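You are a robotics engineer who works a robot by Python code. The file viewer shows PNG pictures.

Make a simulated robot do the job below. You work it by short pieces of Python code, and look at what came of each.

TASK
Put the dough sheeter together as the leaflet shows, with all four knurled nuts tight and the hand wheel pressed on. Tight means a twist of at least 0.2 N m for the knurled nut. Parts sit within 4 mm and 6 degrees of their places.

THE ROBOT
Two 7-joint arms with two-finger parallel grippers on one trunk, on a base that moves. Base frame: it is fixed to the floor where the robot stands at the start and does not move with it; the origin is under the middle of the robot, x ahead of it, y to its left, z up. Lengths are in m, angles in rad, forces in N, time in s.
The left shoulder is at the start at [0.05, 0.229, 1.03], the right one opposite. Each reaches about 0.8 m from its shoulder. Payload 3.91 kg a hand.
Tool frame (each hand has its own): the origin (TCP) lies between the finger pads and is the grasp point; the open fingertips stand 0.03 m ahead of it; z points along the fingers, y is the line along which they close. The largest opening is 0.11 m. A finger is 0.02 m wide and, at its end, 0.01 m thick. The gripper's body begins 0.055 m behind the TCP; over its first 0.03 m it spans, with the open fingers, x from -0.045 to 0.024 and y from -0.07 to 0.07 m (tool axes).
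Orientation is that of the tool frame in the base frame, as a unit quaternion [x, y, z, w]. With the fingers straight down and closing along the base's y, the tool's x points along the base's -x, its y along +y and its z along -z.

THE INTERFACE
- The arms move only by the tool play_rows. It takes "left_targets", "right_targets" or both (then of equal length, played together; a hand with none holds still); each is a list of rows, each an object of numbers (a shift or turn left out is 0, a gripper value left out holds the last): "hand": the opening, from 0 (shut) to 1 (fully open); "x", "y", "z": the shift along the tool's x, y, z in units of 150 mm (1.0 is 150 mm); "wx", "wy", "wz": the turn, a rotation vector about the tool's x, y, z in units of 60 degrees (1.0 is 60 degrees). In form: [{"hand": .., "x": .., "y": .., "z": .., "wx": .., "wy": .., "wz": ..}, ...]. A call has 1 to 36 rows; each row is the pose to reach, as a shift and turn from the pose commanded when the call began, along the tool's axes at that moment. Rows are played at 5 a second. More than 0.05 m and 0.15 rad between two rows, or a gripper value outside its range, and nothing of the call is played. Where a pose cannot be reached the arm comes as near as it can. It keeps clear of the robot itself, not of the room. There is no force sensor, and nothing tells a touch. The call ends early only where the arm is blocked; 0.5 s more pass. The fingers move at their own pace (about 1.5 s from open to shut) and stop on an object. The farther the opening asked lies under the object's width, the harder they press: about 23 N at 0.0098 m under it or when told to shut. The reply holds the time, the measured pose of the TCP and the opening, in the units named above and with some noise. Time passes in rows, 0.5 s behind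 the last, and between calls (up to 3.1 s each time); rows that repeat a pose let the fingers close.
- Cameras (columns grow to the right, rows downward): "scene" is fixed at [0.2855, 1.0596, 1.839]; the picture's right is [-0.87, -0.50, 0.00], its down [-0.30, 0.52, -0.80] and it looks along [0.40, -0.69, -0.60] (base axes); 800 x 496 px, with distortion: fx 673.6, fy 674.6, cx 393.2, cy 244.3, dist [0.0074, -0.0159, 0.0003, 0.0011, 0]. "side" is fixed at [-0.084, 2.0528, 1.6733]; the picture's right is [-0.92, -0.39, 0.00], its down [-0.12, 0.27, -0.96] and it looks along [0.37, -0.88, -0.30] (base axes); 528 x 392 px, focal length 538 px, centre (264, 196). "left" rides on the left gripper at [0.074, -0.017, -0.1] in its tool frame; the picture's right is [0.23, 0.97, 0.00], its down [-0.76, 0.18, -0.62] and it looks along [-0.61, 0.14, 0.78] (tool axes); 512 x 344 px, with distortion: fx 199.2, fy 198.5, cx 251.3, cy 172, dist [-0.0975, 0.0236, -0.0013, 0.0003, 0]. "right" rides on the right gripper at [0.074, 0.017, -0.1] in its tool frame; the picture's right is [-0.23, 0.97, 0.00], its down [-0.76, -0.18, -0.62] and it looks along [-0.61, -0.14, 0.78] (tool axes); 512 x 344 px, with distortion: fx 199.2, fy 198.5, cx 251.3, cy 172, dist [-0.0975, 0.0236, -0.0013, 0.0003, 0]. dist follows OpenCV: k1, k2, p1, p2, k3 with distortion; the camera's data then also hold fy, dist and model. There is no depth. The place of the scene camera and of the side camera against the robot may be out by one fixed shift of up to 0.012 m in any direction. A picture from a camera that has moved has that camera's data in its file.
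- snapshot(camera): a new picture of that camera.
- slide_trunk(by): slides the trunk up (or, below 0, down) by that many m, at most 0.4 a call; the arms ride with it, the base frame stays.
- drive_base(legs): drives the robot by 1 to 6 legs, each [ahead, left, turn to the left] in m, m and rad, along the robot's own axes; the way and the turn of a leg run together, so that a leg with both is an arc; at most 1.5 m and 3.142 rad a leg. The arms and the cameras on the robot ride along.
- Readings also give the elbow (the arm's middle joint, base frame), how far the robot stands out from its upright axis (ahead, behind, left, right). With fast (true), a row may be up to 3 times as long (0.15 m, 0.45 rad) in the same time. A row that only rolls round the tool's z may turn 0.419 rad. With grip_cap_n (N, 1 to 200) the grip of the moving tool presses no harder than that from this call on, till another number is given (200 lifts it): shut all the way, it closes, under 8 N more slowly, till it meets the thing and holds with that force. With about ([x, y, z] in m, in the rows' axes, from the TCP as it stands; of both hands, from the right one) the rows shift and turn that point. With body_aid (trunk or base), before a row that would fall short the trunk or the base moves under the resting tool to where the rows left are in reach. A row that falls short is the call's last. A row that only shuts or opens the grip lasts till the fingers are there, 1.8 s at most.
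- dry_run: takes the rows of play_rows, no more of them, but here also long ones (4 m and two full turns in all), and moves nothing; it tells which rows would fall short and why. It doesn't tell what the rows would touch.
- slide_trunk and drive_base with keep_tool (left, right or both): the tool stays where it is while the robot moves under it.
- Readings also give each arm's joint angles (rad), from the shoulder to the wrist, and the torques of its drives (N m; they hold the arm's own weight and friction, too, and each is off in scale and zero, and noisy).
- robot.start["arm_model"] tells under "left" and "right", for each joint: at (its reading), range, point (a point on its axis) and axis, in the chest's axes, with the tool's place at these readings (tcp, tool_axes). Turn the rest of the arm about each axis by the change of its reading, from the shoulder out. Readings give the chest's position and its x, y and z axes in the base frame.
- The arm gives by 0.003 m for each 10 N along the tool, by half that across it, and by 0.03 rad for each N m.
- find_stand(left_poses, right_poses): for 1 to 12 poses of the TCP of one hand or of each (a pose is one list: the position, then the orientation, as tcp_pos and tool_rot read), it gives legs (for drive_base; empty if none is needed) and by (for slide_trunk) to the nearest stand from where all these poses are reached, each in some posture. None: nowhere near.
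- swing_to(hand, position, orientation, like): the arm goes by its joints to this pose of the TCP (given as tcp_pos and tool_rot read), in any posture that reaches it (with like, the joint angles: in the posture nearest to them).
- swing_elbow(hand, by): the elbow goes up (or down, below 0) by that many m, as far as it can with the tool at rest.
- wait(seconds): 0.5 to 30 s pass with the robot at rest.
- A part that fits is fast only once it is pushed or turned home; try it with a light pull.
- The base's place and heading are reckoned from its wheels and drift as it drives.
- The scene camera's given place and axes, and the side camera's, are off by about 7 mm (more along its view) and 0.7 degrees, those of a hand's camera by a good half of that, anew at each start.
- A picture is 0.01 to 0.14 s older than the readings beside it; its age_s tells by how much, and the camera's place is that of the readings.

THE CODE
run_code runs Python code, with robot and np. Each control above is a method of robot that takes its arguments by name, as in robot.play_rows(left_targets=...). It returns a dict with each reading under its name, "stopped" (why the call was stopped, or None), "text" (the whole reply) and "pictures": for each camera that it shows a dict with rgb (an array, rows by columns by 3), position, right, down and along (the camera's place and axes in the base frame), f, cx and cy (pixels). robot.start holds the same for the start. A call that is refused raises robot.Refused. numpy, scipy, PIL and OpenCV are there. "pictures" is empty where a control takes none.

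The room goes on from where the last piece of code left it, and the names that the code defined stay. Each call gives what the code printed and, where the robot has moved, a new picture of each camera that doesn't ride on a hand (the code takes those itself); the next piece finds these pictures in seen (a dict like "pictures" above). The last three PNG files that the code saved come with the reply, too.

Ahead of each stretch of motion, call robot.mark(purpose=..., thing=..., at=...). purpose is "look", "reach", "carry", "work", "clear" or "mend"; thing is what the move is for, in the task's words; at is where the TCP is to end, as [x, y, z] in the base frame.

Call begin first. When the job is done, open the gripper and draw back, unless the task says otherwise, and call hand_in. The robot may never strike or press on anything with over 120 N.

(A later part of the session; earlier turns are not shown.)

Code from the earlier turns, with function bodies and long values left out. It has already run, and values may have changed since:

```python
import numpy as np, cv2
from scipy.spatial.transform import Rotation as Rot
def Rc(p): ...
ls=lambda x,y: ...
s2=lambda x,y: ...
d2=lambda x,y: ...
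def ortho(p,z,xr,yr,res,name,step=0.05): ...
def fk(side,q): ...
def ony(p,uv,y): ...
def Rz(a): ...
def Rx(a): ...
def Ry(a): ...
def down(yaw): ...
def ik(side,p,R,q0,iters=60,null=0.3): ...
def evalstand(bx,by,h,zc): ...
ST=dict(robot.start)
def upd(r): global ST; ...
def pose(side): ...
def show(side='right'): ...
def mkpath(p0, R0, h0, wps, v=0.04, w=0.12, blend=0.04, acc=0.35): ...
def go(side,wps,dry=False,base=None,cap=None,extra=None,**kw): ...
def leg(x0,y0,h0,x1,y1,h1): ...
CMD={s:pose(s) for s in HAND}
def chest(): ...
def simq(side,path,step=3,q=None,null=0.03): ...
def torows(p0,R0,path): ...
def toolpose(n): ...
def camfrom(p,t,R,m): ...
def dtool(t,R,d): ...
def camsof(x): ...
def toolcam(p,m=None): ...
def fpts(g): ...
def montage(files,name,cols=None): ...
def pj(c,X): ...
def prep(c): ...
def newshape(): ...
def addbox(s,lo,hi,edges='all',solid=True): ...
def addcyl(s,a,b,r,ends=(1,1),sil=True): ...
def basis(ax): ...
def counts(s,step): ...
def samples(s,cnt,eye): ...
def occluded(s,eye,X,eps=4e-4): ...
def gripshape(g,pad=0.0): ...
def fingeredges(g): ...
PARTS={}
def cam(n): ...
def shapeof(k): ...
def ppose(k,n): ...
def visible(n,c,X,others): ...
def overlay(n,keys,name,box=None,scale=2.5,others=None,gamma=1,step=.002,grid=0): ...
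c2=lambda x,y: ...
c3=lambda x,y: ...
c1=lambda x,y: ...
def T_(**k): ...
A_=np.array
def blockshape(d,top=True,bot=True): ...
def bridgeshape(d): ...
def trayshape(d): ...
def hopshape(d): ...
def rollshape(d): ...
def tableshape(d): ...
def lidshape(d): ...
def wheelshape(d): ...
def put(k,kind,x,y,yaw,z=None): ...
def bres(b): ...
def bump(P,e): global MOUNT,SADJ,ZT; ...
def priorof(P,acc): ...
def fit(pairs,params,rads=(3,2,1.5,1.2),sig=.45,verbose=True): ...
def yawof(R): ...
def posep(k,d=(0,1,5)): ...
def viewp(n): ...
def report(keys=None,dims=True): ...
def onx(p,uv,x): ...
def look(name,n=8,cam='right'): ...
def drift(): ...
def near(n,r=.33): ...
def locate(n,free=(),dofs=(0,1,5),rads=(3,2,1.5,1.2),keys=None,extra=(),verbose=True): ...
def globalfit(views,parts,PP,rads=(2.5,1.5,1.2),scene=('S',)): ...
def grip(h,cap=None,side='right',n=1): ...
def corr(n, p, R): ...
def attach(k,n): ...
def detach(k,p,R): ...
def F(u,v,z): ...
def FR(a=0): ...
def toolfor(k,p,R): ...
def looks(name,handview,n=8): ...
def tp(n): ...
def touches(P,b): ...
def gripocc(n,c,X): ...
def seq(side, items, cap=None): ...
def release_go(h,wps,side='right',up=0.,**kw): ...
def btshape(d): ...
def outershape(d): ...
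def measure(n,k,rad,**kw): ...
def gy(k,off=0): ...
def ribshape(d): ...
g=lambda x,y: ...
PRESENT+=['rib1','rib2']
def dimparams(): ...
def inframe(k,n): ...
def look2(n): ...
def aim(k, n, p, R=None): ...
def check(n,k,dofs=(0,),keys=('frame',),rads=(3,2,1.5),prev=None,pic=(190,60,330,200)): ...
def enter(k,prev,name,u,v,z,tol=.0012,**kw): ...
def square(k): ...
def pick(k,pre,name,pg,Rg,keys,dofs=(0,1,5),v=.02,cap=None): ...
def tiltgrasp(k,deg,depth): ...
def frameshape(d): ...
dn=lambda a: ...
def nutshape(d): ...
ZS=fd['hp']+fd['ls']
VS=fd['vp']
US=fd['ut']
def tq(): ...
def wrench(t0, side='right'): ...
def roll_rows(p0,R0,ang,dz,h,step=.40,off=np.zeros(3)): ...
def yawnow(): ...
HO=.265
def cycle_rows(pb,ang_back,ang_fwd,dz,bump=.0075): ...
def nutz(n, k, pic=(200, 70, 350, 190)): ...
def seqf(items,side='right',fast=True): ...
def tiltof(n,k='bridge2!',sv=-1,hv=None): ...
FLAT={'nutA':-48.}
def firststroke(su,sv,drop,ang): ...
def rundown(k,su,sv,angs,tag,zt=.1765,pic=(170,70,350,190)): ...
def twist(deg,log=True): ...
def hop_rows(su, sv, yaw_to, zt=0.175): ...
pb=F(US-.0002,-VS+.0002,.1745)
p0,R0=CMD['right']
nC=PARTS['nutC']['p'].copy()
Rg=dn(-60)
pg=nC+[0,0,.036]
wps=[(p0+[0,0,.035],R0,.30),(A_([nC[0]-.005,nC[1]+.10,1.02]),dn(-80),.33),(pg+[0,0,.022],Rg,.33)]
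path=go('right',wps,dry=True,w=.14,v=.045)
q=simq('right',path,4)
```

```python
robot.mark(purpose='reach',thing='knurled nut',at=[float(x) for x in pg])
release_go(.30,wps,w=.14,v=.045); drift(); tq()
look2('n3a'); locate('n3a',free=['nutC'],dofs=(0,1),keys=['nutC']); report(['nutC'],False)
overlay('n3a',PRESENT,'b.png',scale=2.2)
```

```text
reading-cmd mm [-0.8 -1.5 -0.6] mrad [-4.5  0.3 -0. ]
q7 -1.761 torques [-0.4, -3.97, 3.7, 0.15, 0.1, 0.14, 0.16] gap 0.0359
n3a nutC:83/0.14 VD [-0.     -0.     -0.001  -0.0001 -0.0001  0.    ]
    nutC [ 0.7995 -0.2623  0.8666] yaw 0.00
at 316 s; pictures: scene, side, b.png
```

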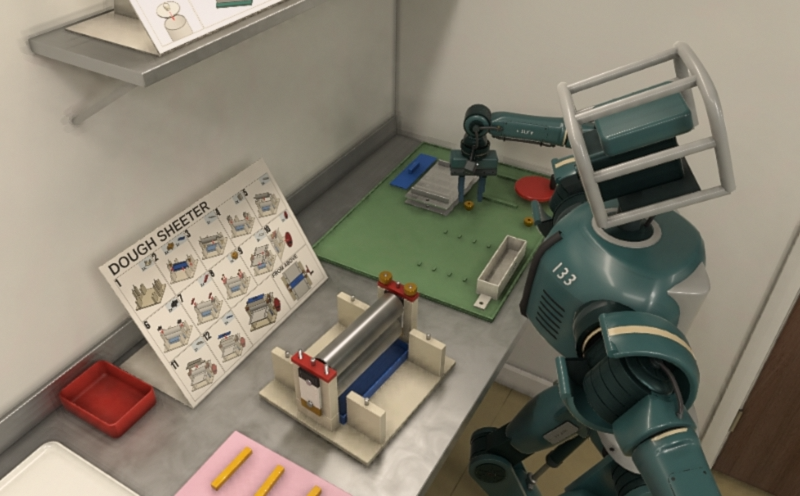

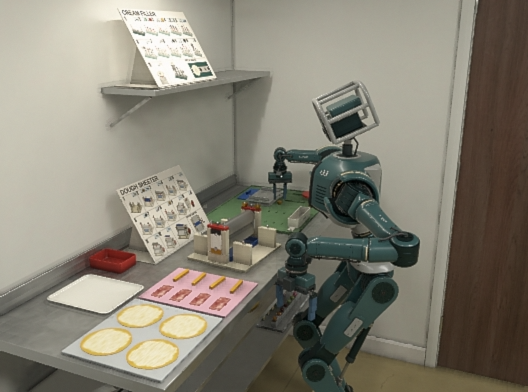

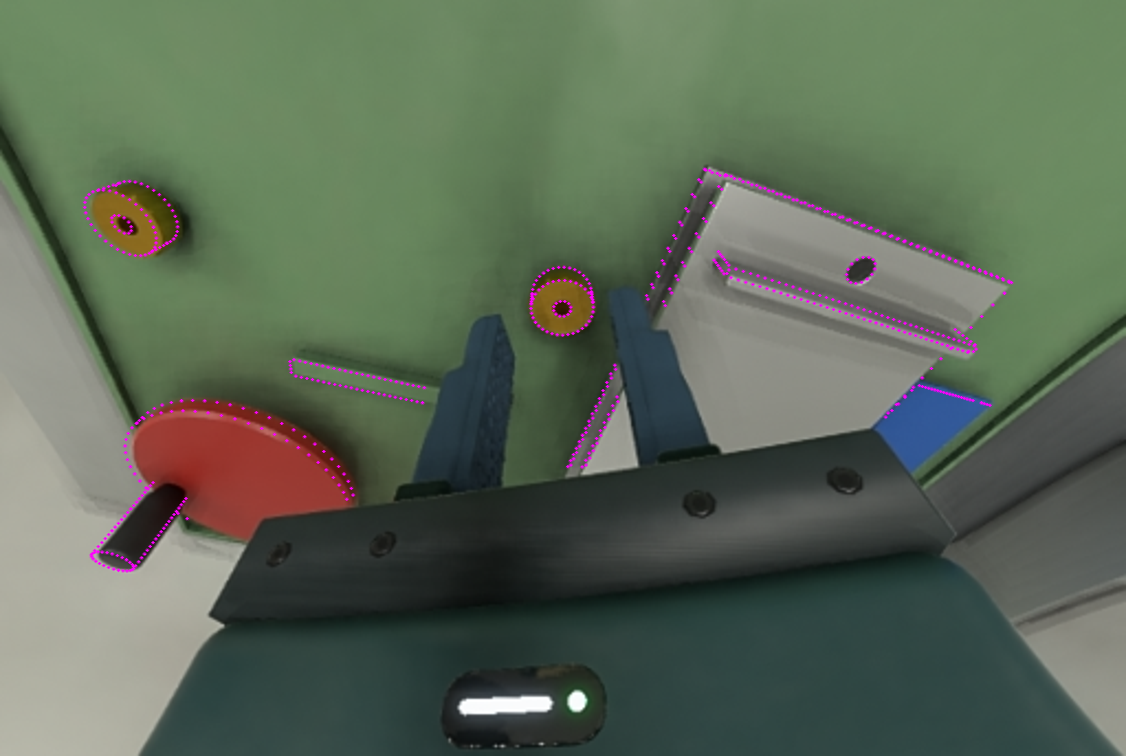

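```python
def picknut(k,pre,name,Rg):
    pg=PARTS[k]['p']-Rg@A_([-.0004,-.0001,.036]); robot.mark(purpose='reach',thing='knurled nut',at=[float(x) for x in pg])
    p,R=corr(pre,pg,Rg); go('right',[(p,R,.28)],v=.012,extra=[0.]); drift(); tq()
    look2(name); locate(name,free=[k],dofs=(0,1),keys=[k]); attach(k,name)
picknut('nutC','n3a','n3b',Rg)
g_=ST['right_finger_gap']
if .0215<g_<.0245:
    p0,R0=CMD['right']; Rn=dn(55)
    pn=F(US,VS,ZS+.004)-Rn@PARTS['nutC@']['p']
    wps=[(p0+[0,0,.07],R0,0),(A_([.79,.08,1.095]),dn(-5),0),(pn+[0,-.04,.025],dn(50),0),(pn+[0,0,.012],Rn,0,.6),(pn,Rn,0,.3)]
    path=go('right',wps,dry=True,w=.14,v=.045); simq('right',path,3)
```

```text
reading-cmd mm [-0.3  0.5  0.8] mrad [-2.6  3.6 -1.8]
q7 -1.752 torques [-0.12, -3.84, 3.59, 0.49, 0.03, 0.02, 0.25] gap 0.024
n3b nutC:68/0.10 VD [-0.      0.     -0.      0.0002  0.0003 -0.    ]
nutC in tool [-0.0018  0.0001  0.0369] [1.5705 2.7203 0.0002]
23 rows: every row is in reach
[ 0.799 -0.262  0.911] e 0.0000 [ 1.75  2.01 -1.8   1.91 -1.66  1.54 -1.75] elb [ 0.51 -0.34  1.11]
[ 0.798 -0.222  0.988] e 0.0000 [ 1.66  1.95 -1.5   2.   -1.54  1.72 -1.72] elb [ 0.53 -0.34  1.13]
[ 0.795 -0.097  1.032] e 0.0000 [ 1.62  1.67 -1.32  2.16 -1.4   1.83 -1.61] elb [ 0.61 -0.32  1.14]
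[0.791 0.028 1.077] e 0.0000 [ 1.73  1.24 -1.29  2.12 -1.29  1.91 -1.53] elb [ 0.72 -0.24  1.16]
[0.788 0.158 1.094] e 0.0000 [ 1.84  0.81 -1.42  1.91 -1.27  1.83 -1.67] elb [ 0.78 -0.13  1.2 ]
[0.784 0.29  1.093] e 0.0000 [ 1.88  0.39 -1.53  1.56 -1.28  1.73 -2.  ] elb [ 0.78 -0.01  1.23]
[0.781 0.42  1.091] e 0.0000 [ 1.88 -0.07 -1.58  0.96 -1.3   1.72 -2.52] elb [0.74 0.13 1.23]
[0.781 0.465 1.069] e 0.0000 [ 1.84 -0.27 -1.62  0.64 -1.32  1.71 -2.74] elb [0.7  0.18 1.21]
[0.781 0.465 1.067] e 0.0000 [ 1.83 -0.27 -1.62  0.64 -1.32  1.7  -2.73] elb [0.7  0.18 1.21]
at 318 s; pictures: scene, side
```

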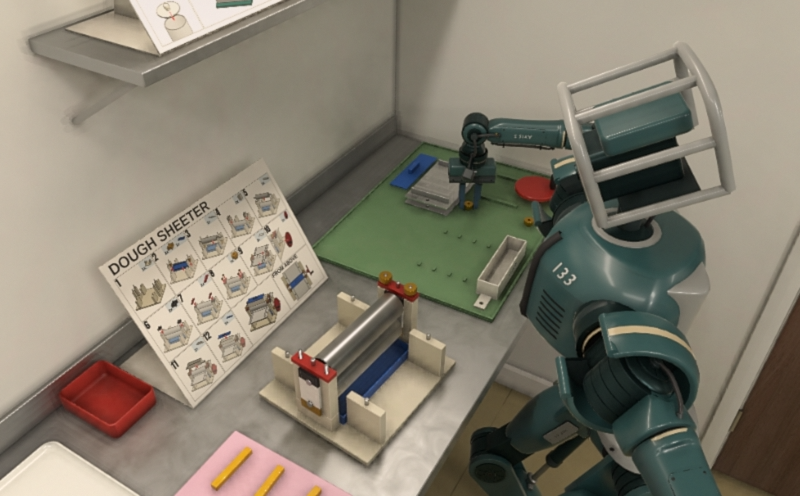

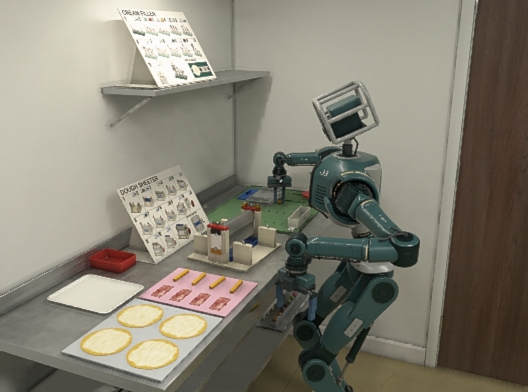

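```python
robot.mark(purpose='carry',thing='knurled nut',at=[float(x) for x in pn])
r=go('right',wps,w=.14,v=.045); drift(); tq()
e,Rb=check('n3c','nutC@',dofs=(0,),pic=(130,20,390,220)); print(PARTS['nutC@']['p'])
```

```text
reading-cmd mm [-2.2 -0.4 -0.9] mrad [-1.8 -0.9  0.5]
q7 -2.710 torques [18.12, 2.01, 2.14, -1.3, 0.01, 0.03, 0.31] gap 0.024
n3c frame:383/0.18 nutC@:68/0.14 VD [-0.0005 -0.0018 -0.001   0.0035 -0.0026  0.0015]
nutC@ in frame mm [ 27.88 116.57 157.64] yaw,pitch,roll deg [121.26  -0.13   0.24]
[-0.0017  0.0001  0.0369]
at 323 s; pictures: scene, side, b.png
```

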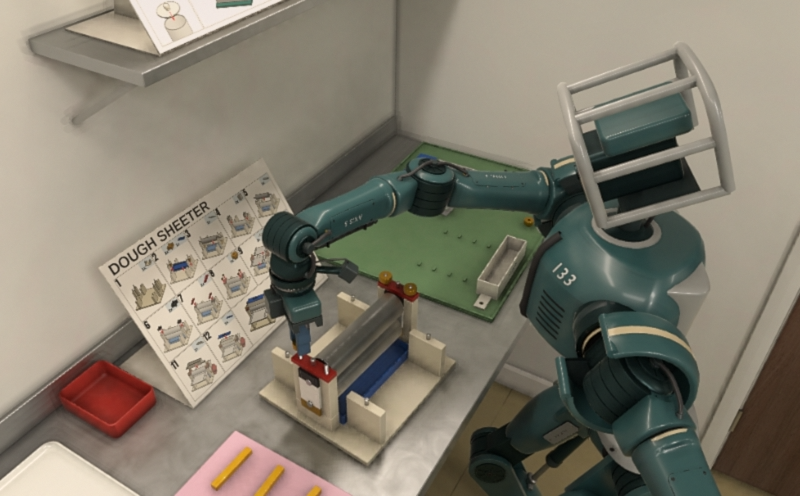

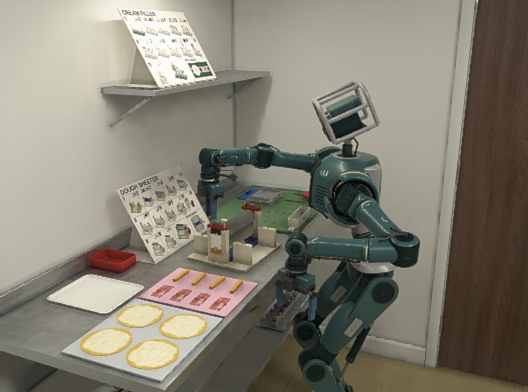

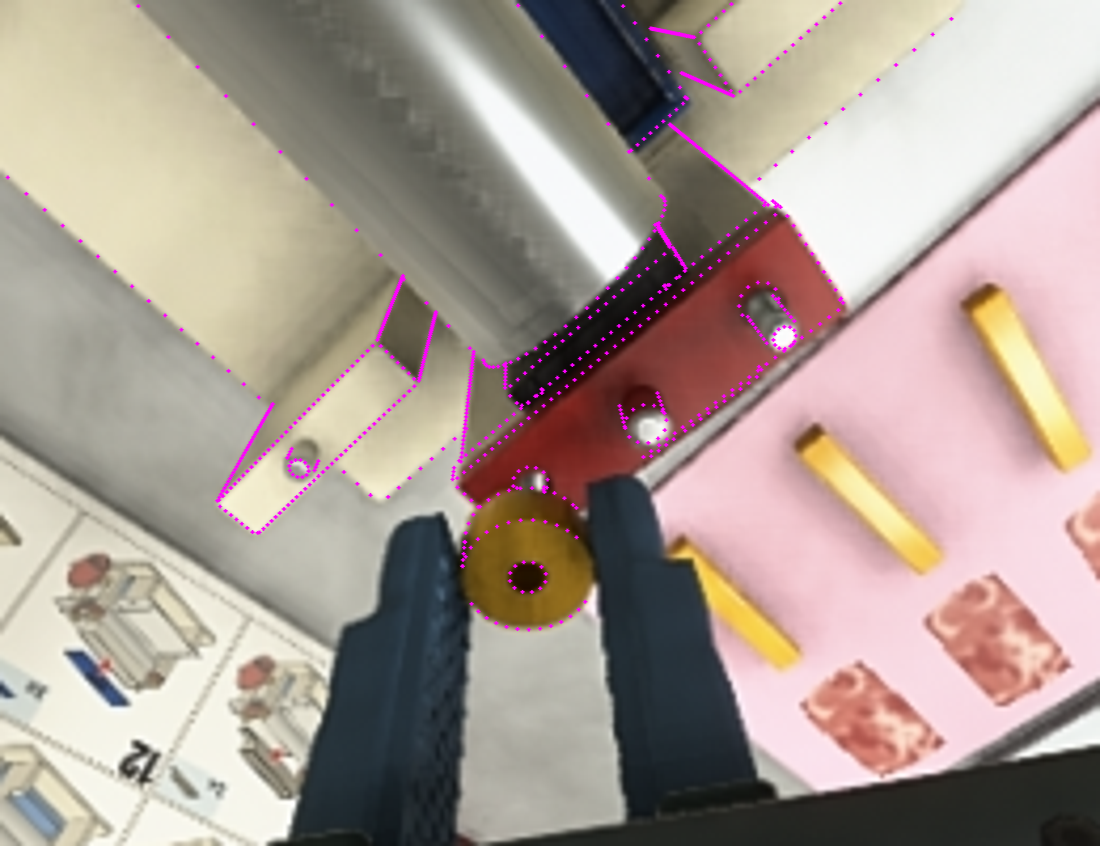

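```python
pa,Ra_=aim('nutC@','n3c',F(US,VS,ZS+.0022)); pb=pa-[0,0,.0065]
go('right',[(pa,Ra_),(pb,Ra_)],v=.004,blend=.0005); drift(); tq(); T0=np.array(ST['right_joint torques'])
e,Rb=check('n3d','nutC@',dofs=(0,2),prev='n3c',pic=(170,60,350,190)); print(PARTS['nutC@']['p'])
```

```text
reading-cmd mm [-1.2 -0.6 -0.7] mrad [-1.8 -0.9  0.5]
q7 -2.712 torques [17.86, 1.82, 2.65, -1.77, -0.03, 0.02, 0.27] gap 0.024
n3d frame:378/0.21 nutC@:68/0.13 VD [-0.0006 -0.0019 -0.0006  0.0036 -0.0019  0.0006]
nutC@ in frame mm [ 28.02 118.18 150.55] yaw,pitch,roll deg [121.21  -0.09   0.24]
[-0.0018  0.0001  0.0371]
at 324 s; pictures: scene, side, b.png
```

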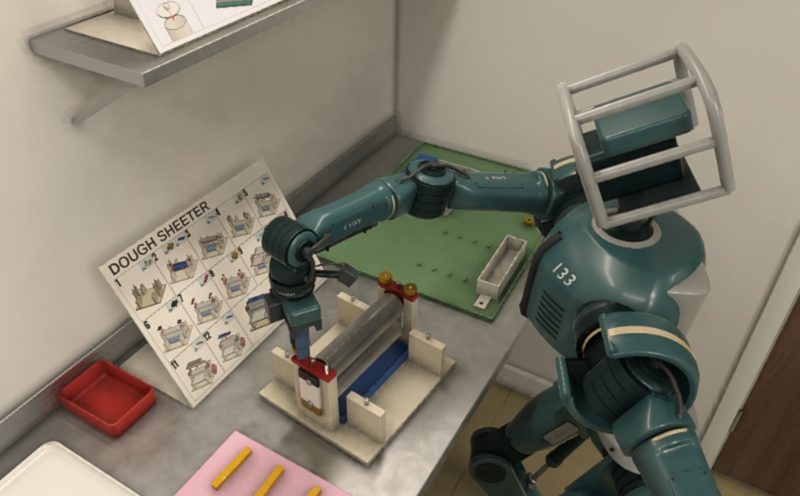

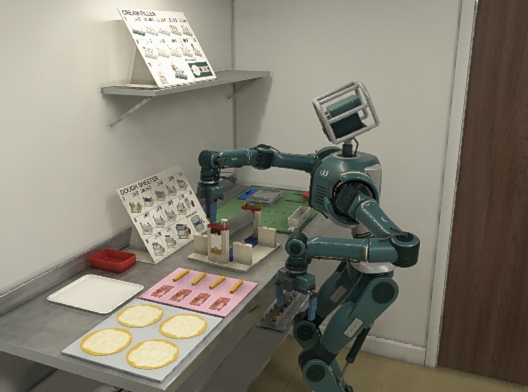

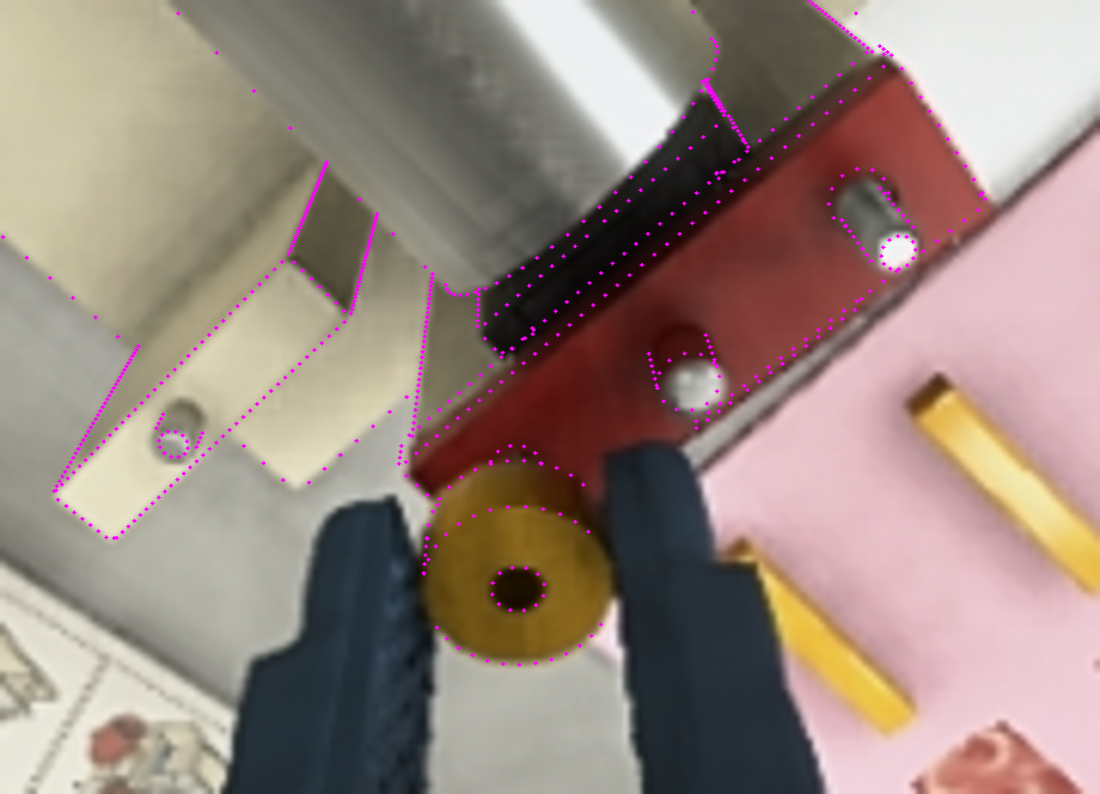

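```python
robot.mark(purpose='work',thing='knurled nut',at=[float(x) for x in F(US,VS,.177)])
r=firststroke(1,1,.0103,296); drift(); tq(); wrench(T0); print(yawnow())
detach('nutC',F(US,VS,.141),FR()); z=nutz('n3e','nutC!',pic=(170,70,350,190))
```

```text
cmd off axis [-0.4 -0. ]
reading-cmd mm [-1.3 -0.7  2.4] mrad [ 1.7 -1.  -1.4]
q7 2.445 torques [15.87, 1.43, 1.82, -2.3, 0.07, -0.5, 0.34] gap 0.024
wrench [-2.  -2.8  4.3] [ 0.01 -0.34  0.08]
119.0
nutC! z 140.77 tool in frame [ 29.4 116.1 178.9]
at 328 s; pictures: scene, side, b.png
```

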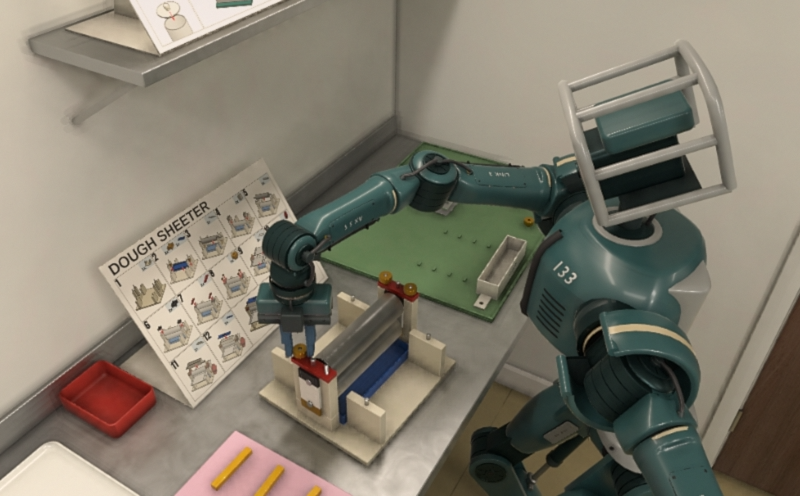

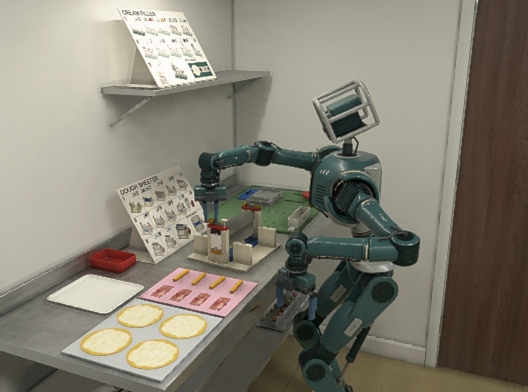

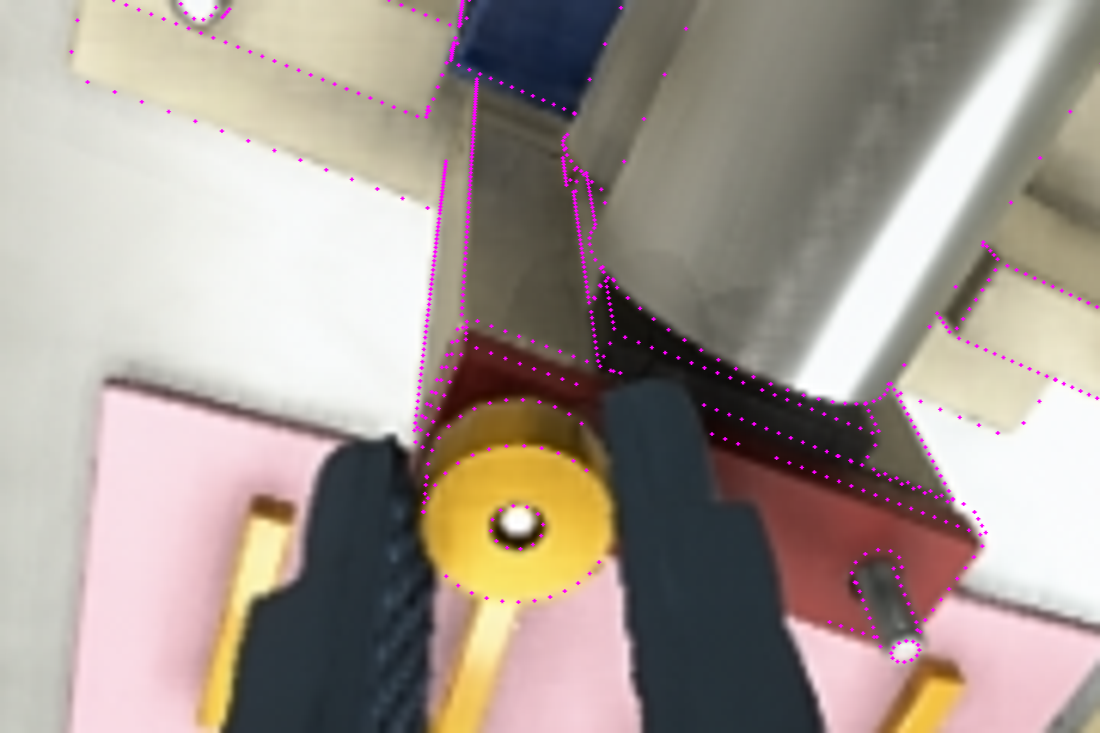

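```python
rundown('nutC!',1,1,[247.5,270,270],'n3f')
looks('n3fs','n3f2',24); tiltof('n3fs','bridge1!',1,hv='n3f2')
```

```text
reading-cmd mm [-2.7  0.7 -1.6] mrad [-0.7  2.7  1.3]
q7 2.442 torques [18.73, 2.25, 1.84, -4.11, -0.23, -0.4, 0.3] gap 0.0229
nutC! z 140.00 tool in frame [ 28.5 117.5 175.1]
reading-cmd mm [-1.7 -0.2 -0. ] mrad [0.  0.  1.3]
q7 2.443 torques [18.32, 1.78, 2.14, -3.06, 0.05, -0.02, 0.31] gap 0.0229
nutC! z 139.39 tool in frame [ 28.8 116.9 175.4]
reading-cmd mm [-2.   0.3  0.4] mrad [ 0.   0.  -3.2]
q7 2.449 torques [16.21, 3.57, 1.4, -2.4, -0.14, 0.65, 0.32] gap 0.0222
nutC! z 138.81 tool in frame [ 28.4 117.4 175.8]
yaw 119.0
bridge1! in frame mm [ -0.38 117.14 129.86] yaw,pitch,roll deg [-0.1  -0.22  0.02]
at 347 s; pictures: scene, side, b.png
```

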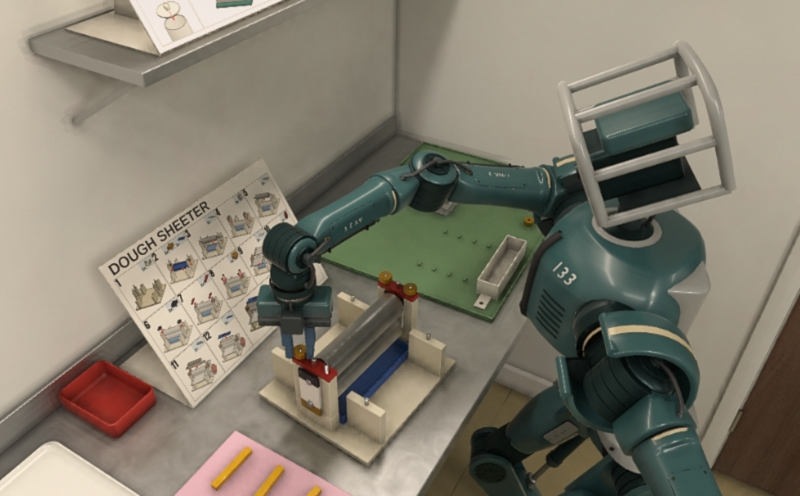

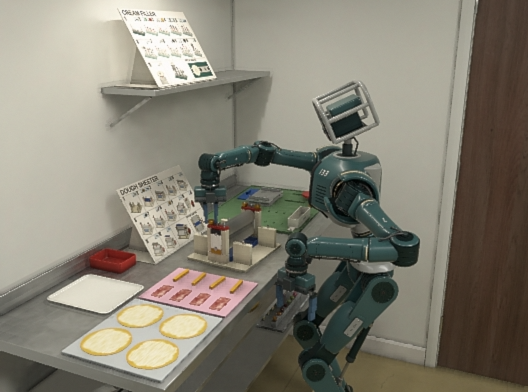

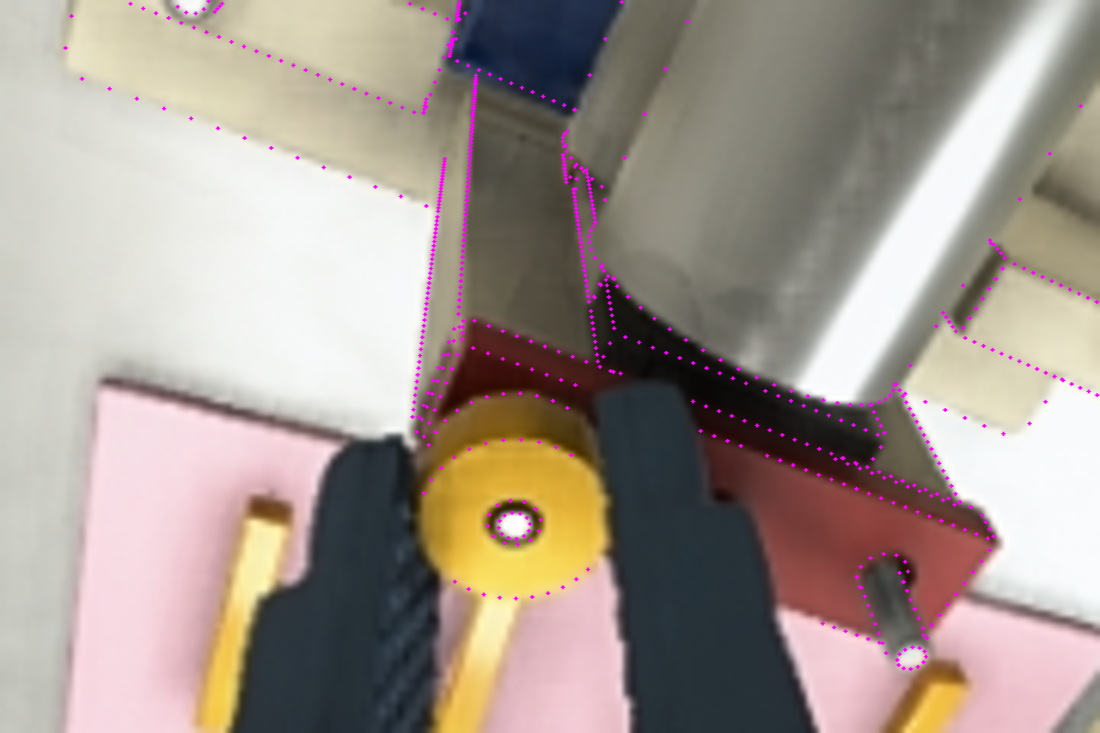

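```python
FLAT['nutC']=119.
p0,R0=CMD['right']; nD=A_([.6440,-.2720,.8666]); Rg=dn(-85); pg=nD+[0,0,.036]
wps=[(p0+[0,0,.045],R0,.30),(A_([.75,.20,1.09]),dn(-190),.33),(A_([nD[0]+.03,nD[1]+.12,1.03]),dn(-112),.33),(pg+[0,0,.022],Rg,.33)]
path=go('right',wps,dry=True,w=.14,v=.045); q=simq('right',path,3)
```

```text
24 rows: right hand would fall short: row 17 (row 17: joint 4 at its end (1 is at the shoulder); short by 0.013 m and 0.052 rad; another posture of the arm reaches the last pose; with body_aid the robot looks for a place from which the rows are in reach)
[0.782 0.467 1.055] e 0.0000 [ 1.86 -0.27 -1.75  0.67 -1.2   1.63  2.43] elb [0.7  0.18 1.22]
[0.774 0.404 1.092] e 0.0000 [ 1.96  0.   -1.71  1.1  -1.16  1.63  2.38] elb [0.74 0.11 1.26]
[0.76  0.281 1.091] e 0.0000 [ 2.03  0.42 -1.71  1.68 -1.15  1.59  2.12] elb [ 0.77 -0.02  1.27]
[0.742 0.163 1.084] e 0.0000 [ 2.07  0.8  -1.68  2.07 -1.15  1.63  1.73] elb [ 0.76 -0.14  1.25]
[0.719 0.056 1.066] e 0.0000 [ 2.08  1.2  -1.65  2.35 -1.16  1.72  1.23] elb [ 0.71 -0.24  1.2 ]
[ 0.696 -0.05   1.047] e 0.0000 [ 2.05  1.68 -1.55  2.51 -1.19  1.9   0.54] elb [ 0.61 -0.32  1.13]
[ 0.672 -0.157  1.021] e 0.0000 [ 1.87  2.18 -1.41  2.5  -1.34  1.95 -0.42] elb [ 0.46 -0.34  1.1 ]
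[ 0.65  -0.25   0.944] e 0.0000 [ 1.65  2.52 -1.61  2.36 -1.61  1.62 -1.29] elb [ 0.36 -0.31  1.12]
[ 0.644 -0.272  0.925] e 0.0000 [ 1.55  2.55 -1.67  2.3  -1.63  1.48 -1.46] elb [ 0.35 -0.31  1.14]
at 347 s; pictures: scene, side
```

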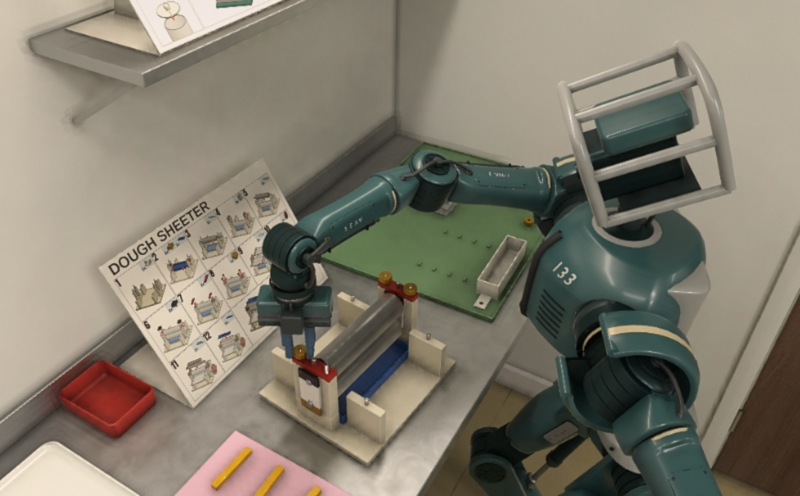

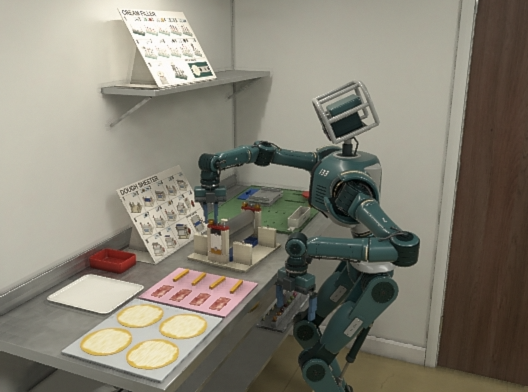

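```python
wps=[(p0+[0,0,.045],R0,.30),(A_([.775,.17,1.09]),dn(-185),.33),(A_([.745,-.13,1.01]),dn(-120),.33),(pg+[.006,.004,.045],dn(-88),.33),(pg+[0,0,.022],Rg,.33,.6)]
path=mkpath(p0,R0,.3,wps,w=.14,v=.045,blend=.08); t=robot.dry_run(right_targets=torows(p0,R0,path))['text']; print(t)
if 'every row' in t:
    robot.mark(purpose='reach',thing='knurled nut',at=[float(x) for x in pg])
    release_go(HO,wps,w=.14,v=.045,blend=.08); drift(); tq()
    look2('n4a'); locate('n4a',free=['nutD'],dofs=(0,1),keys=['nutD']); report(['nutD'],False)
    overlay('n4a',PRESENT,'b.png',scale=2.2)
```

```text
every row is in reach
Traceback (most recent call last):
  File "code133", line 5, in <module>
    release_go(HO,wps,w=.14,v=.045,blend=.08); drift(); tq()
    ~~~~~~~~~~^^^^^^^^^^^^^^^^^^^^^^^^^^^^^^^
  File "code32", line 14, in release_go
    return seq(side,pre+mkpath(p1,R0,h,wps,**kw))
  File "code32", line 8, in seq
    r=upd(robot.play_rows(**a))
          ~~~~~~~~~~~~~~~^^^^^
Refused: row 22 steps farther than a row can; nothing moved
at 347 s; pictures: scene, side
```

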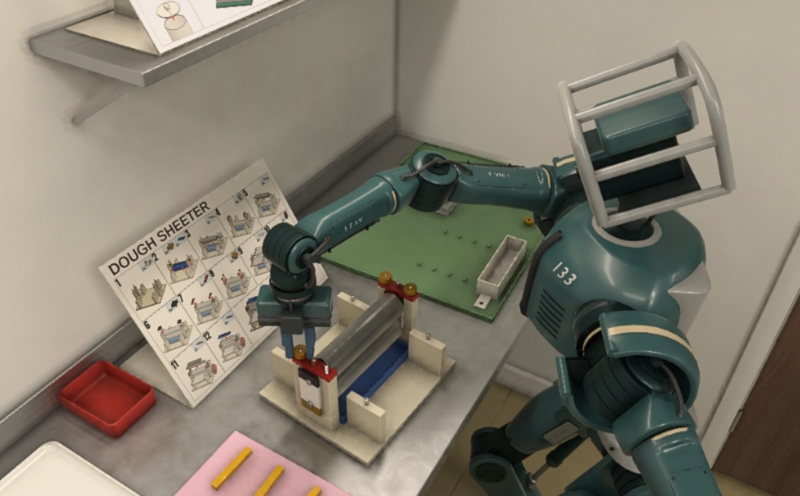

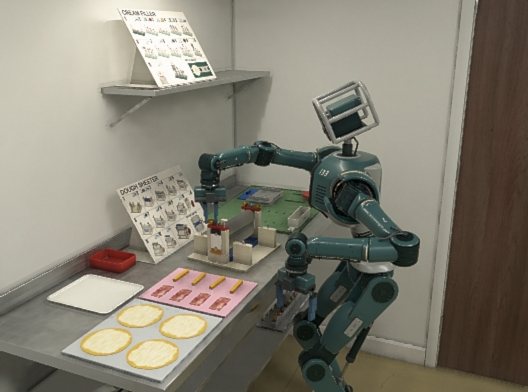

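```python
robot.mark(purpose='reach',thing='knurled nut',at=[float(x) for x in pg])
release_go(HO,wps,w=.135,v=.04,blend=.06); drift(); tq()
look2('n4a'); locate('n4a',free=['nutD'],dofs=(0,1),keys=['nutD']); report(['nutD'],False)
overlay('n4a',PRESENT,'b.png',scale=2.2)
```

```text
reading-cmd mm [-0.6 -0.7  1.4] mrad [-4.3  1.2  1.8]
q7 -1.473 torques [-7.01, -1.31, 3.18, 0.48, -0.04, 0.0, 0.3] gap 0.0357
n4a nutD:85/0.16 VD [-0.     -0.      0.0001 -0.0004 -0.      0.    ]
    nutD [ 0.6434 -0.2719  0.8666] yaw 0.00
at 353 s; pictures: scene, side, b.png
```

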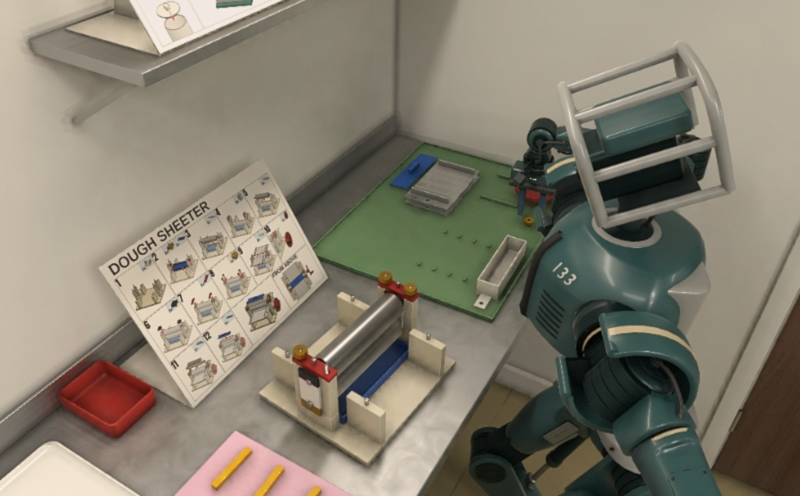

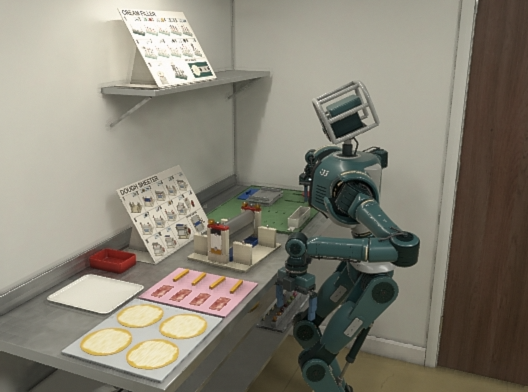

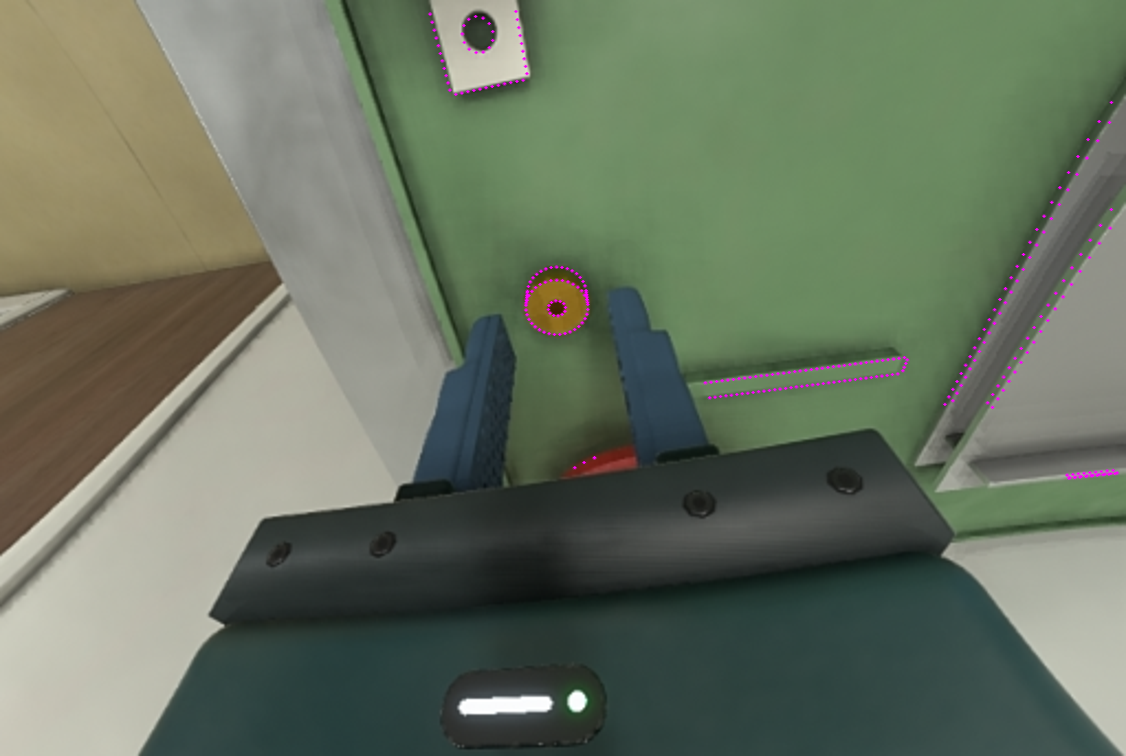

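```python
picknut('nutD','n4a','n4b',Rg)
def maxstep(p0,R0,path):
    P=[p0]+[a[0] for a in path]; Rs=[R0]+[a[1] for a in path]
    return max(np.linalg.norm(P[i+1]-P[i]) for i in range(len(path))),max(np.linalg.norm(Rot.from_matrix(Rs[i].T@Rs[i+1]).as_rotvec()) for i in range(len(path)))
g_=ST['right_finger_gap']
if .0215<g_<.0245:
    p0,R0=CMD['right']; Rn=dn(68)
    pn=F(-US,VS,ZS+.004)-Rn@PARTS['nutD@']['p']+[.0003,.0016,.0007]
    wps=[(p0+[.004,0,.05],R0,0),(A_([.745,-.13,1.01]),dn(-52),0),(A_([.755,.15,1.097]),dn(8),0),(pn+[.003,-.04,.025],dn(63),0),(pn+[0,0,.012],Rn,0,.6),(pn,Rn,0,.3)]
    path=mkpath(p0,R0,0,wps,w=.135,v=.04,blend=.06); t=robot.dry_run(right_targets=torows(p0,R0,path))['text']; print(t,len(path),maxstep(p0,R0,path))
    if 'every row' in t:
        robot.mark(purpose='carry',thing='knurled nut',at=[float(x) for x in pn])
        r=go('right',wps,w=.135,v=.04,blend=.06); drift(); tq()
        e,Rb=check('n4c','nutD@',dofs=(0,),pic=(130,20,390,220)); print(PARTS['nutD@']['p'])
```

```text
reading-cmd mm [-0.3  0.5  0.4] mrad [-4.9  4.   1.8]
q7 -1.464 torques [-7.3, -0.86, 3.18, 0.39, 0.02, 0.01, 0.29] gap 0.0234
n4b nutD:59/0.10 VD [-0.      0.0001 -0.0004  0.0001  0.0001 -0.    ]
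nutD in tool [-0.0024 -0.      0.0355] [2.1222 2.3159 0.0005]
every row is in reach 27 (np.float64(0.042740845001332066), np.float64(0.13132798400505866))
reading-cmd mm [-0.6 -0.2 -1.4] mrad [-3.3 -2.2  2.5]
q7 -2.752 torques [16.64, 2.29, 2.88, -1.19, -0.03, -0.02, 0.25] gap 0.0234
n4c frame:387/0.16 nutD@:59/0.13 VD [-0.0001 -0.0002 -0.0009  0.001  -0.0013  0.0032]
nutD@ in frame mm [-28.01 119.79 158.4 ] yaw,pitch,roll deg [159.36  -0.07   0.1 ]
[-0.0024 -0.      0.0355]
at 361 s; pictures: scene, side, b.png
```

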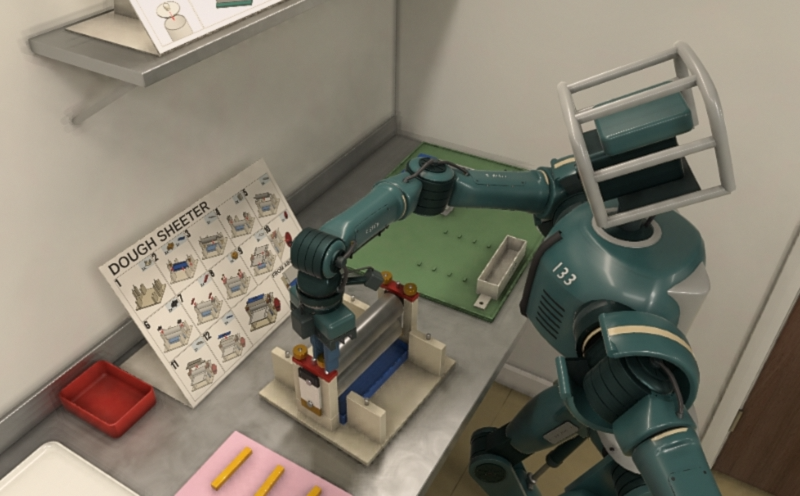

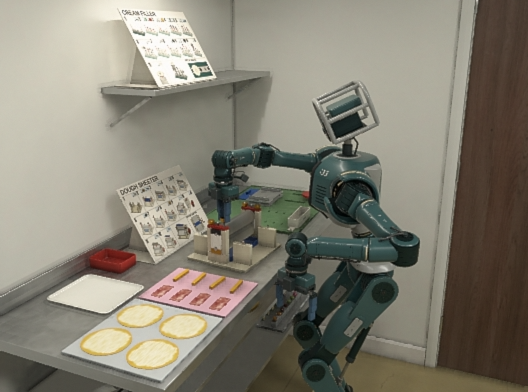

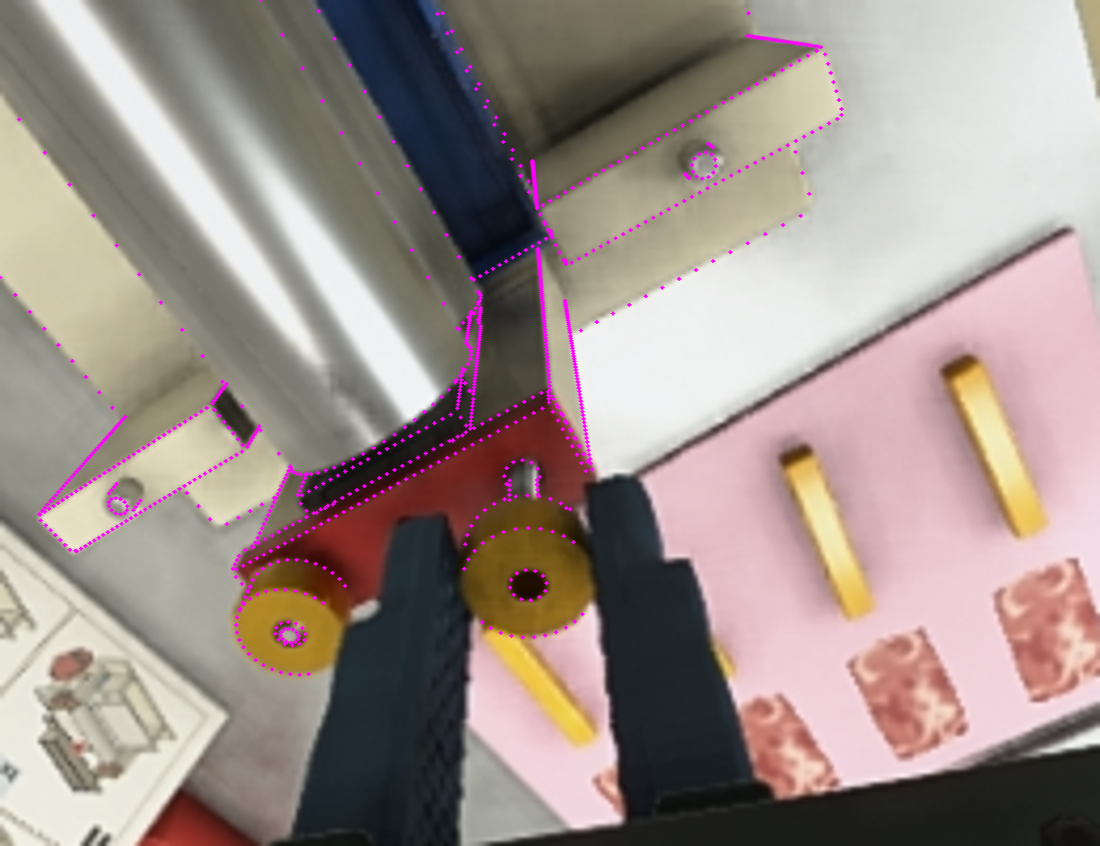

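```python
pa,Ra_=aim('nutD@','n4c',F(-US,VS,ZS+.0022)); pb=pa-[0,0,.0065]
go('right',[(pa,Ra_),(pb,Ra_)],v=.004,blend=.0005); drift(); tq(); T0=np.array(ST['right_joint torques'])
e,Rb=check('n4d','nutD@',dofs=(0,2),prev='n4c',pic=(170,60,350,190)); print(PARTS['nutD@']['p'])
```

```text
reading-cmd mm [-0.8 -0.2 -1.6] mrad [-3.3 -2.2  2.5]
q7 -2.733 torques [16.7, 2.14, 3.18, -1.63, 0.03, 0.11, 0.26] gap 0.0234
n4d frame:398/0.15 nutD@:55/0.12 VD [-0.0006 -0.0016 -0.0013  0.0023 -0.0017  0.0028]
nutD@ in frame mm [-28.46 116.85 149.83] yaw,pitch,roll deg [159.34  -0.09   0.17]
[-0.0024 -0.      0.0356]
at 362 s; pictures: scene, side, b.png
```

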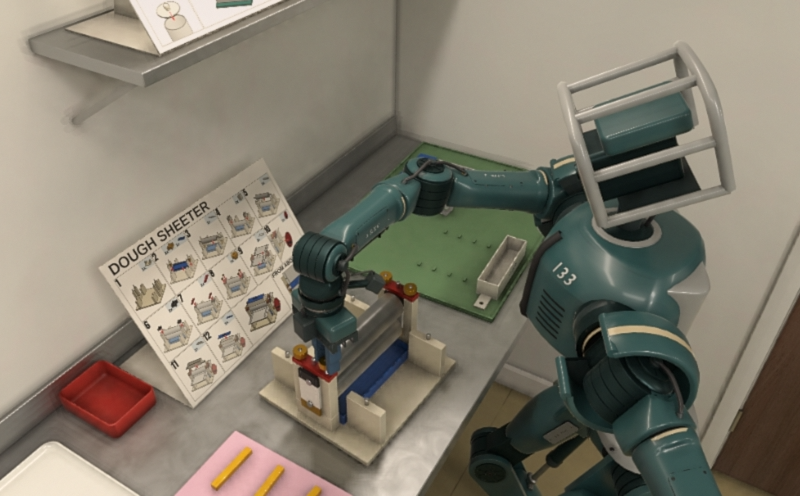

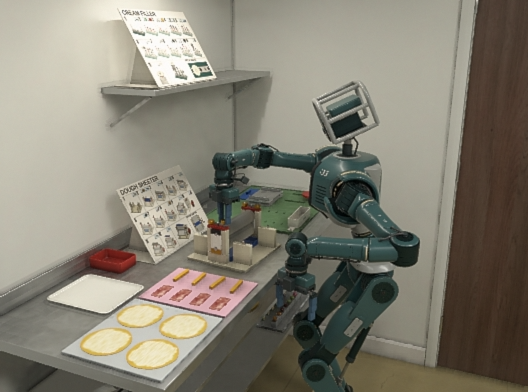

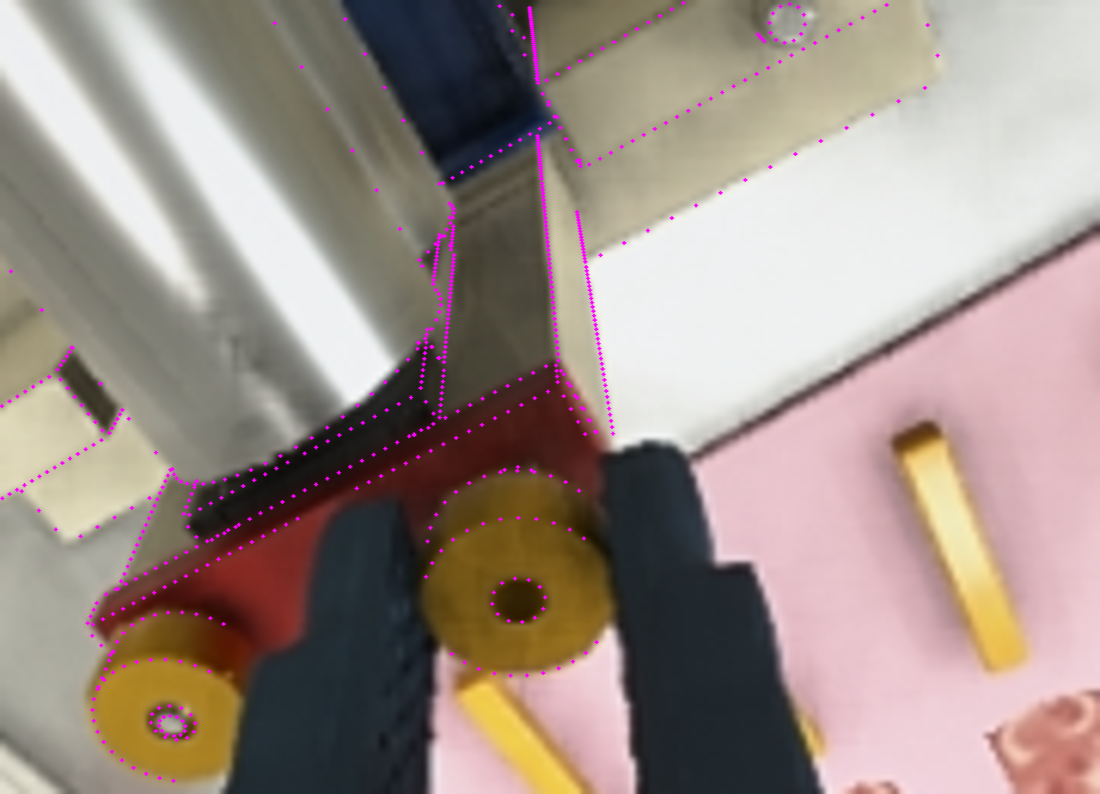

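```python
robot.mark(purpose='work',thing='knurled nut',at=[float(x) for x in F(-US,VS,.177)])
p,R=CMD['right']; off=A_([-.0012,0,0]); ax=F(-US-.0002,VS+.0002,0); dc=FR()@A_([.0003,.0011,0])
print('cmd nut off axis',np.round((p+dc+R@off-ax)[:2]*1000,1))
rows=[(p+dc*min(1,2.5*u)+[0,0,-.0097*u],R,0.) for u in (.25,.55,.85,1.)]; p1=rows[-1][0]
rr=roll_rows(p1,R,np.radians(309),-.0005,0.,off=off); d=np.r_[(ax-p1-R@off)[:2],0]
rows+=[(q+d*min(1,(i+1)/6),Rq,h) for i,(q,Rq,h) in enumerate(rr)]
r=seqf(rows); drift(); tq(); wrench(T0); print(yawnow())
detach('nutD',F(-US,VS,.141),FR()); z=nutz('n4e','nutD!',pic=(170,70,350,190))
```

```text
cmd nut off axis [ 0.1 -0.1]
reading-cmd mm [-0.8 -1.5  1.5] mrad [ 0.7 -2.7 -3.2]
q7 2.618 torques [15.93, 2.1, 2.79, -2.9, 0.22, -0.51, 0.27] gap 0.0232
wrench [-2.6 -3.8  1.5] [ 0.1  -0.6   0.02]
119.00000000000003
nutD! z 140.68 tool in frame [-26.6 115.3 177.5]
at 366 s; pictures: scene, side, b.png
```

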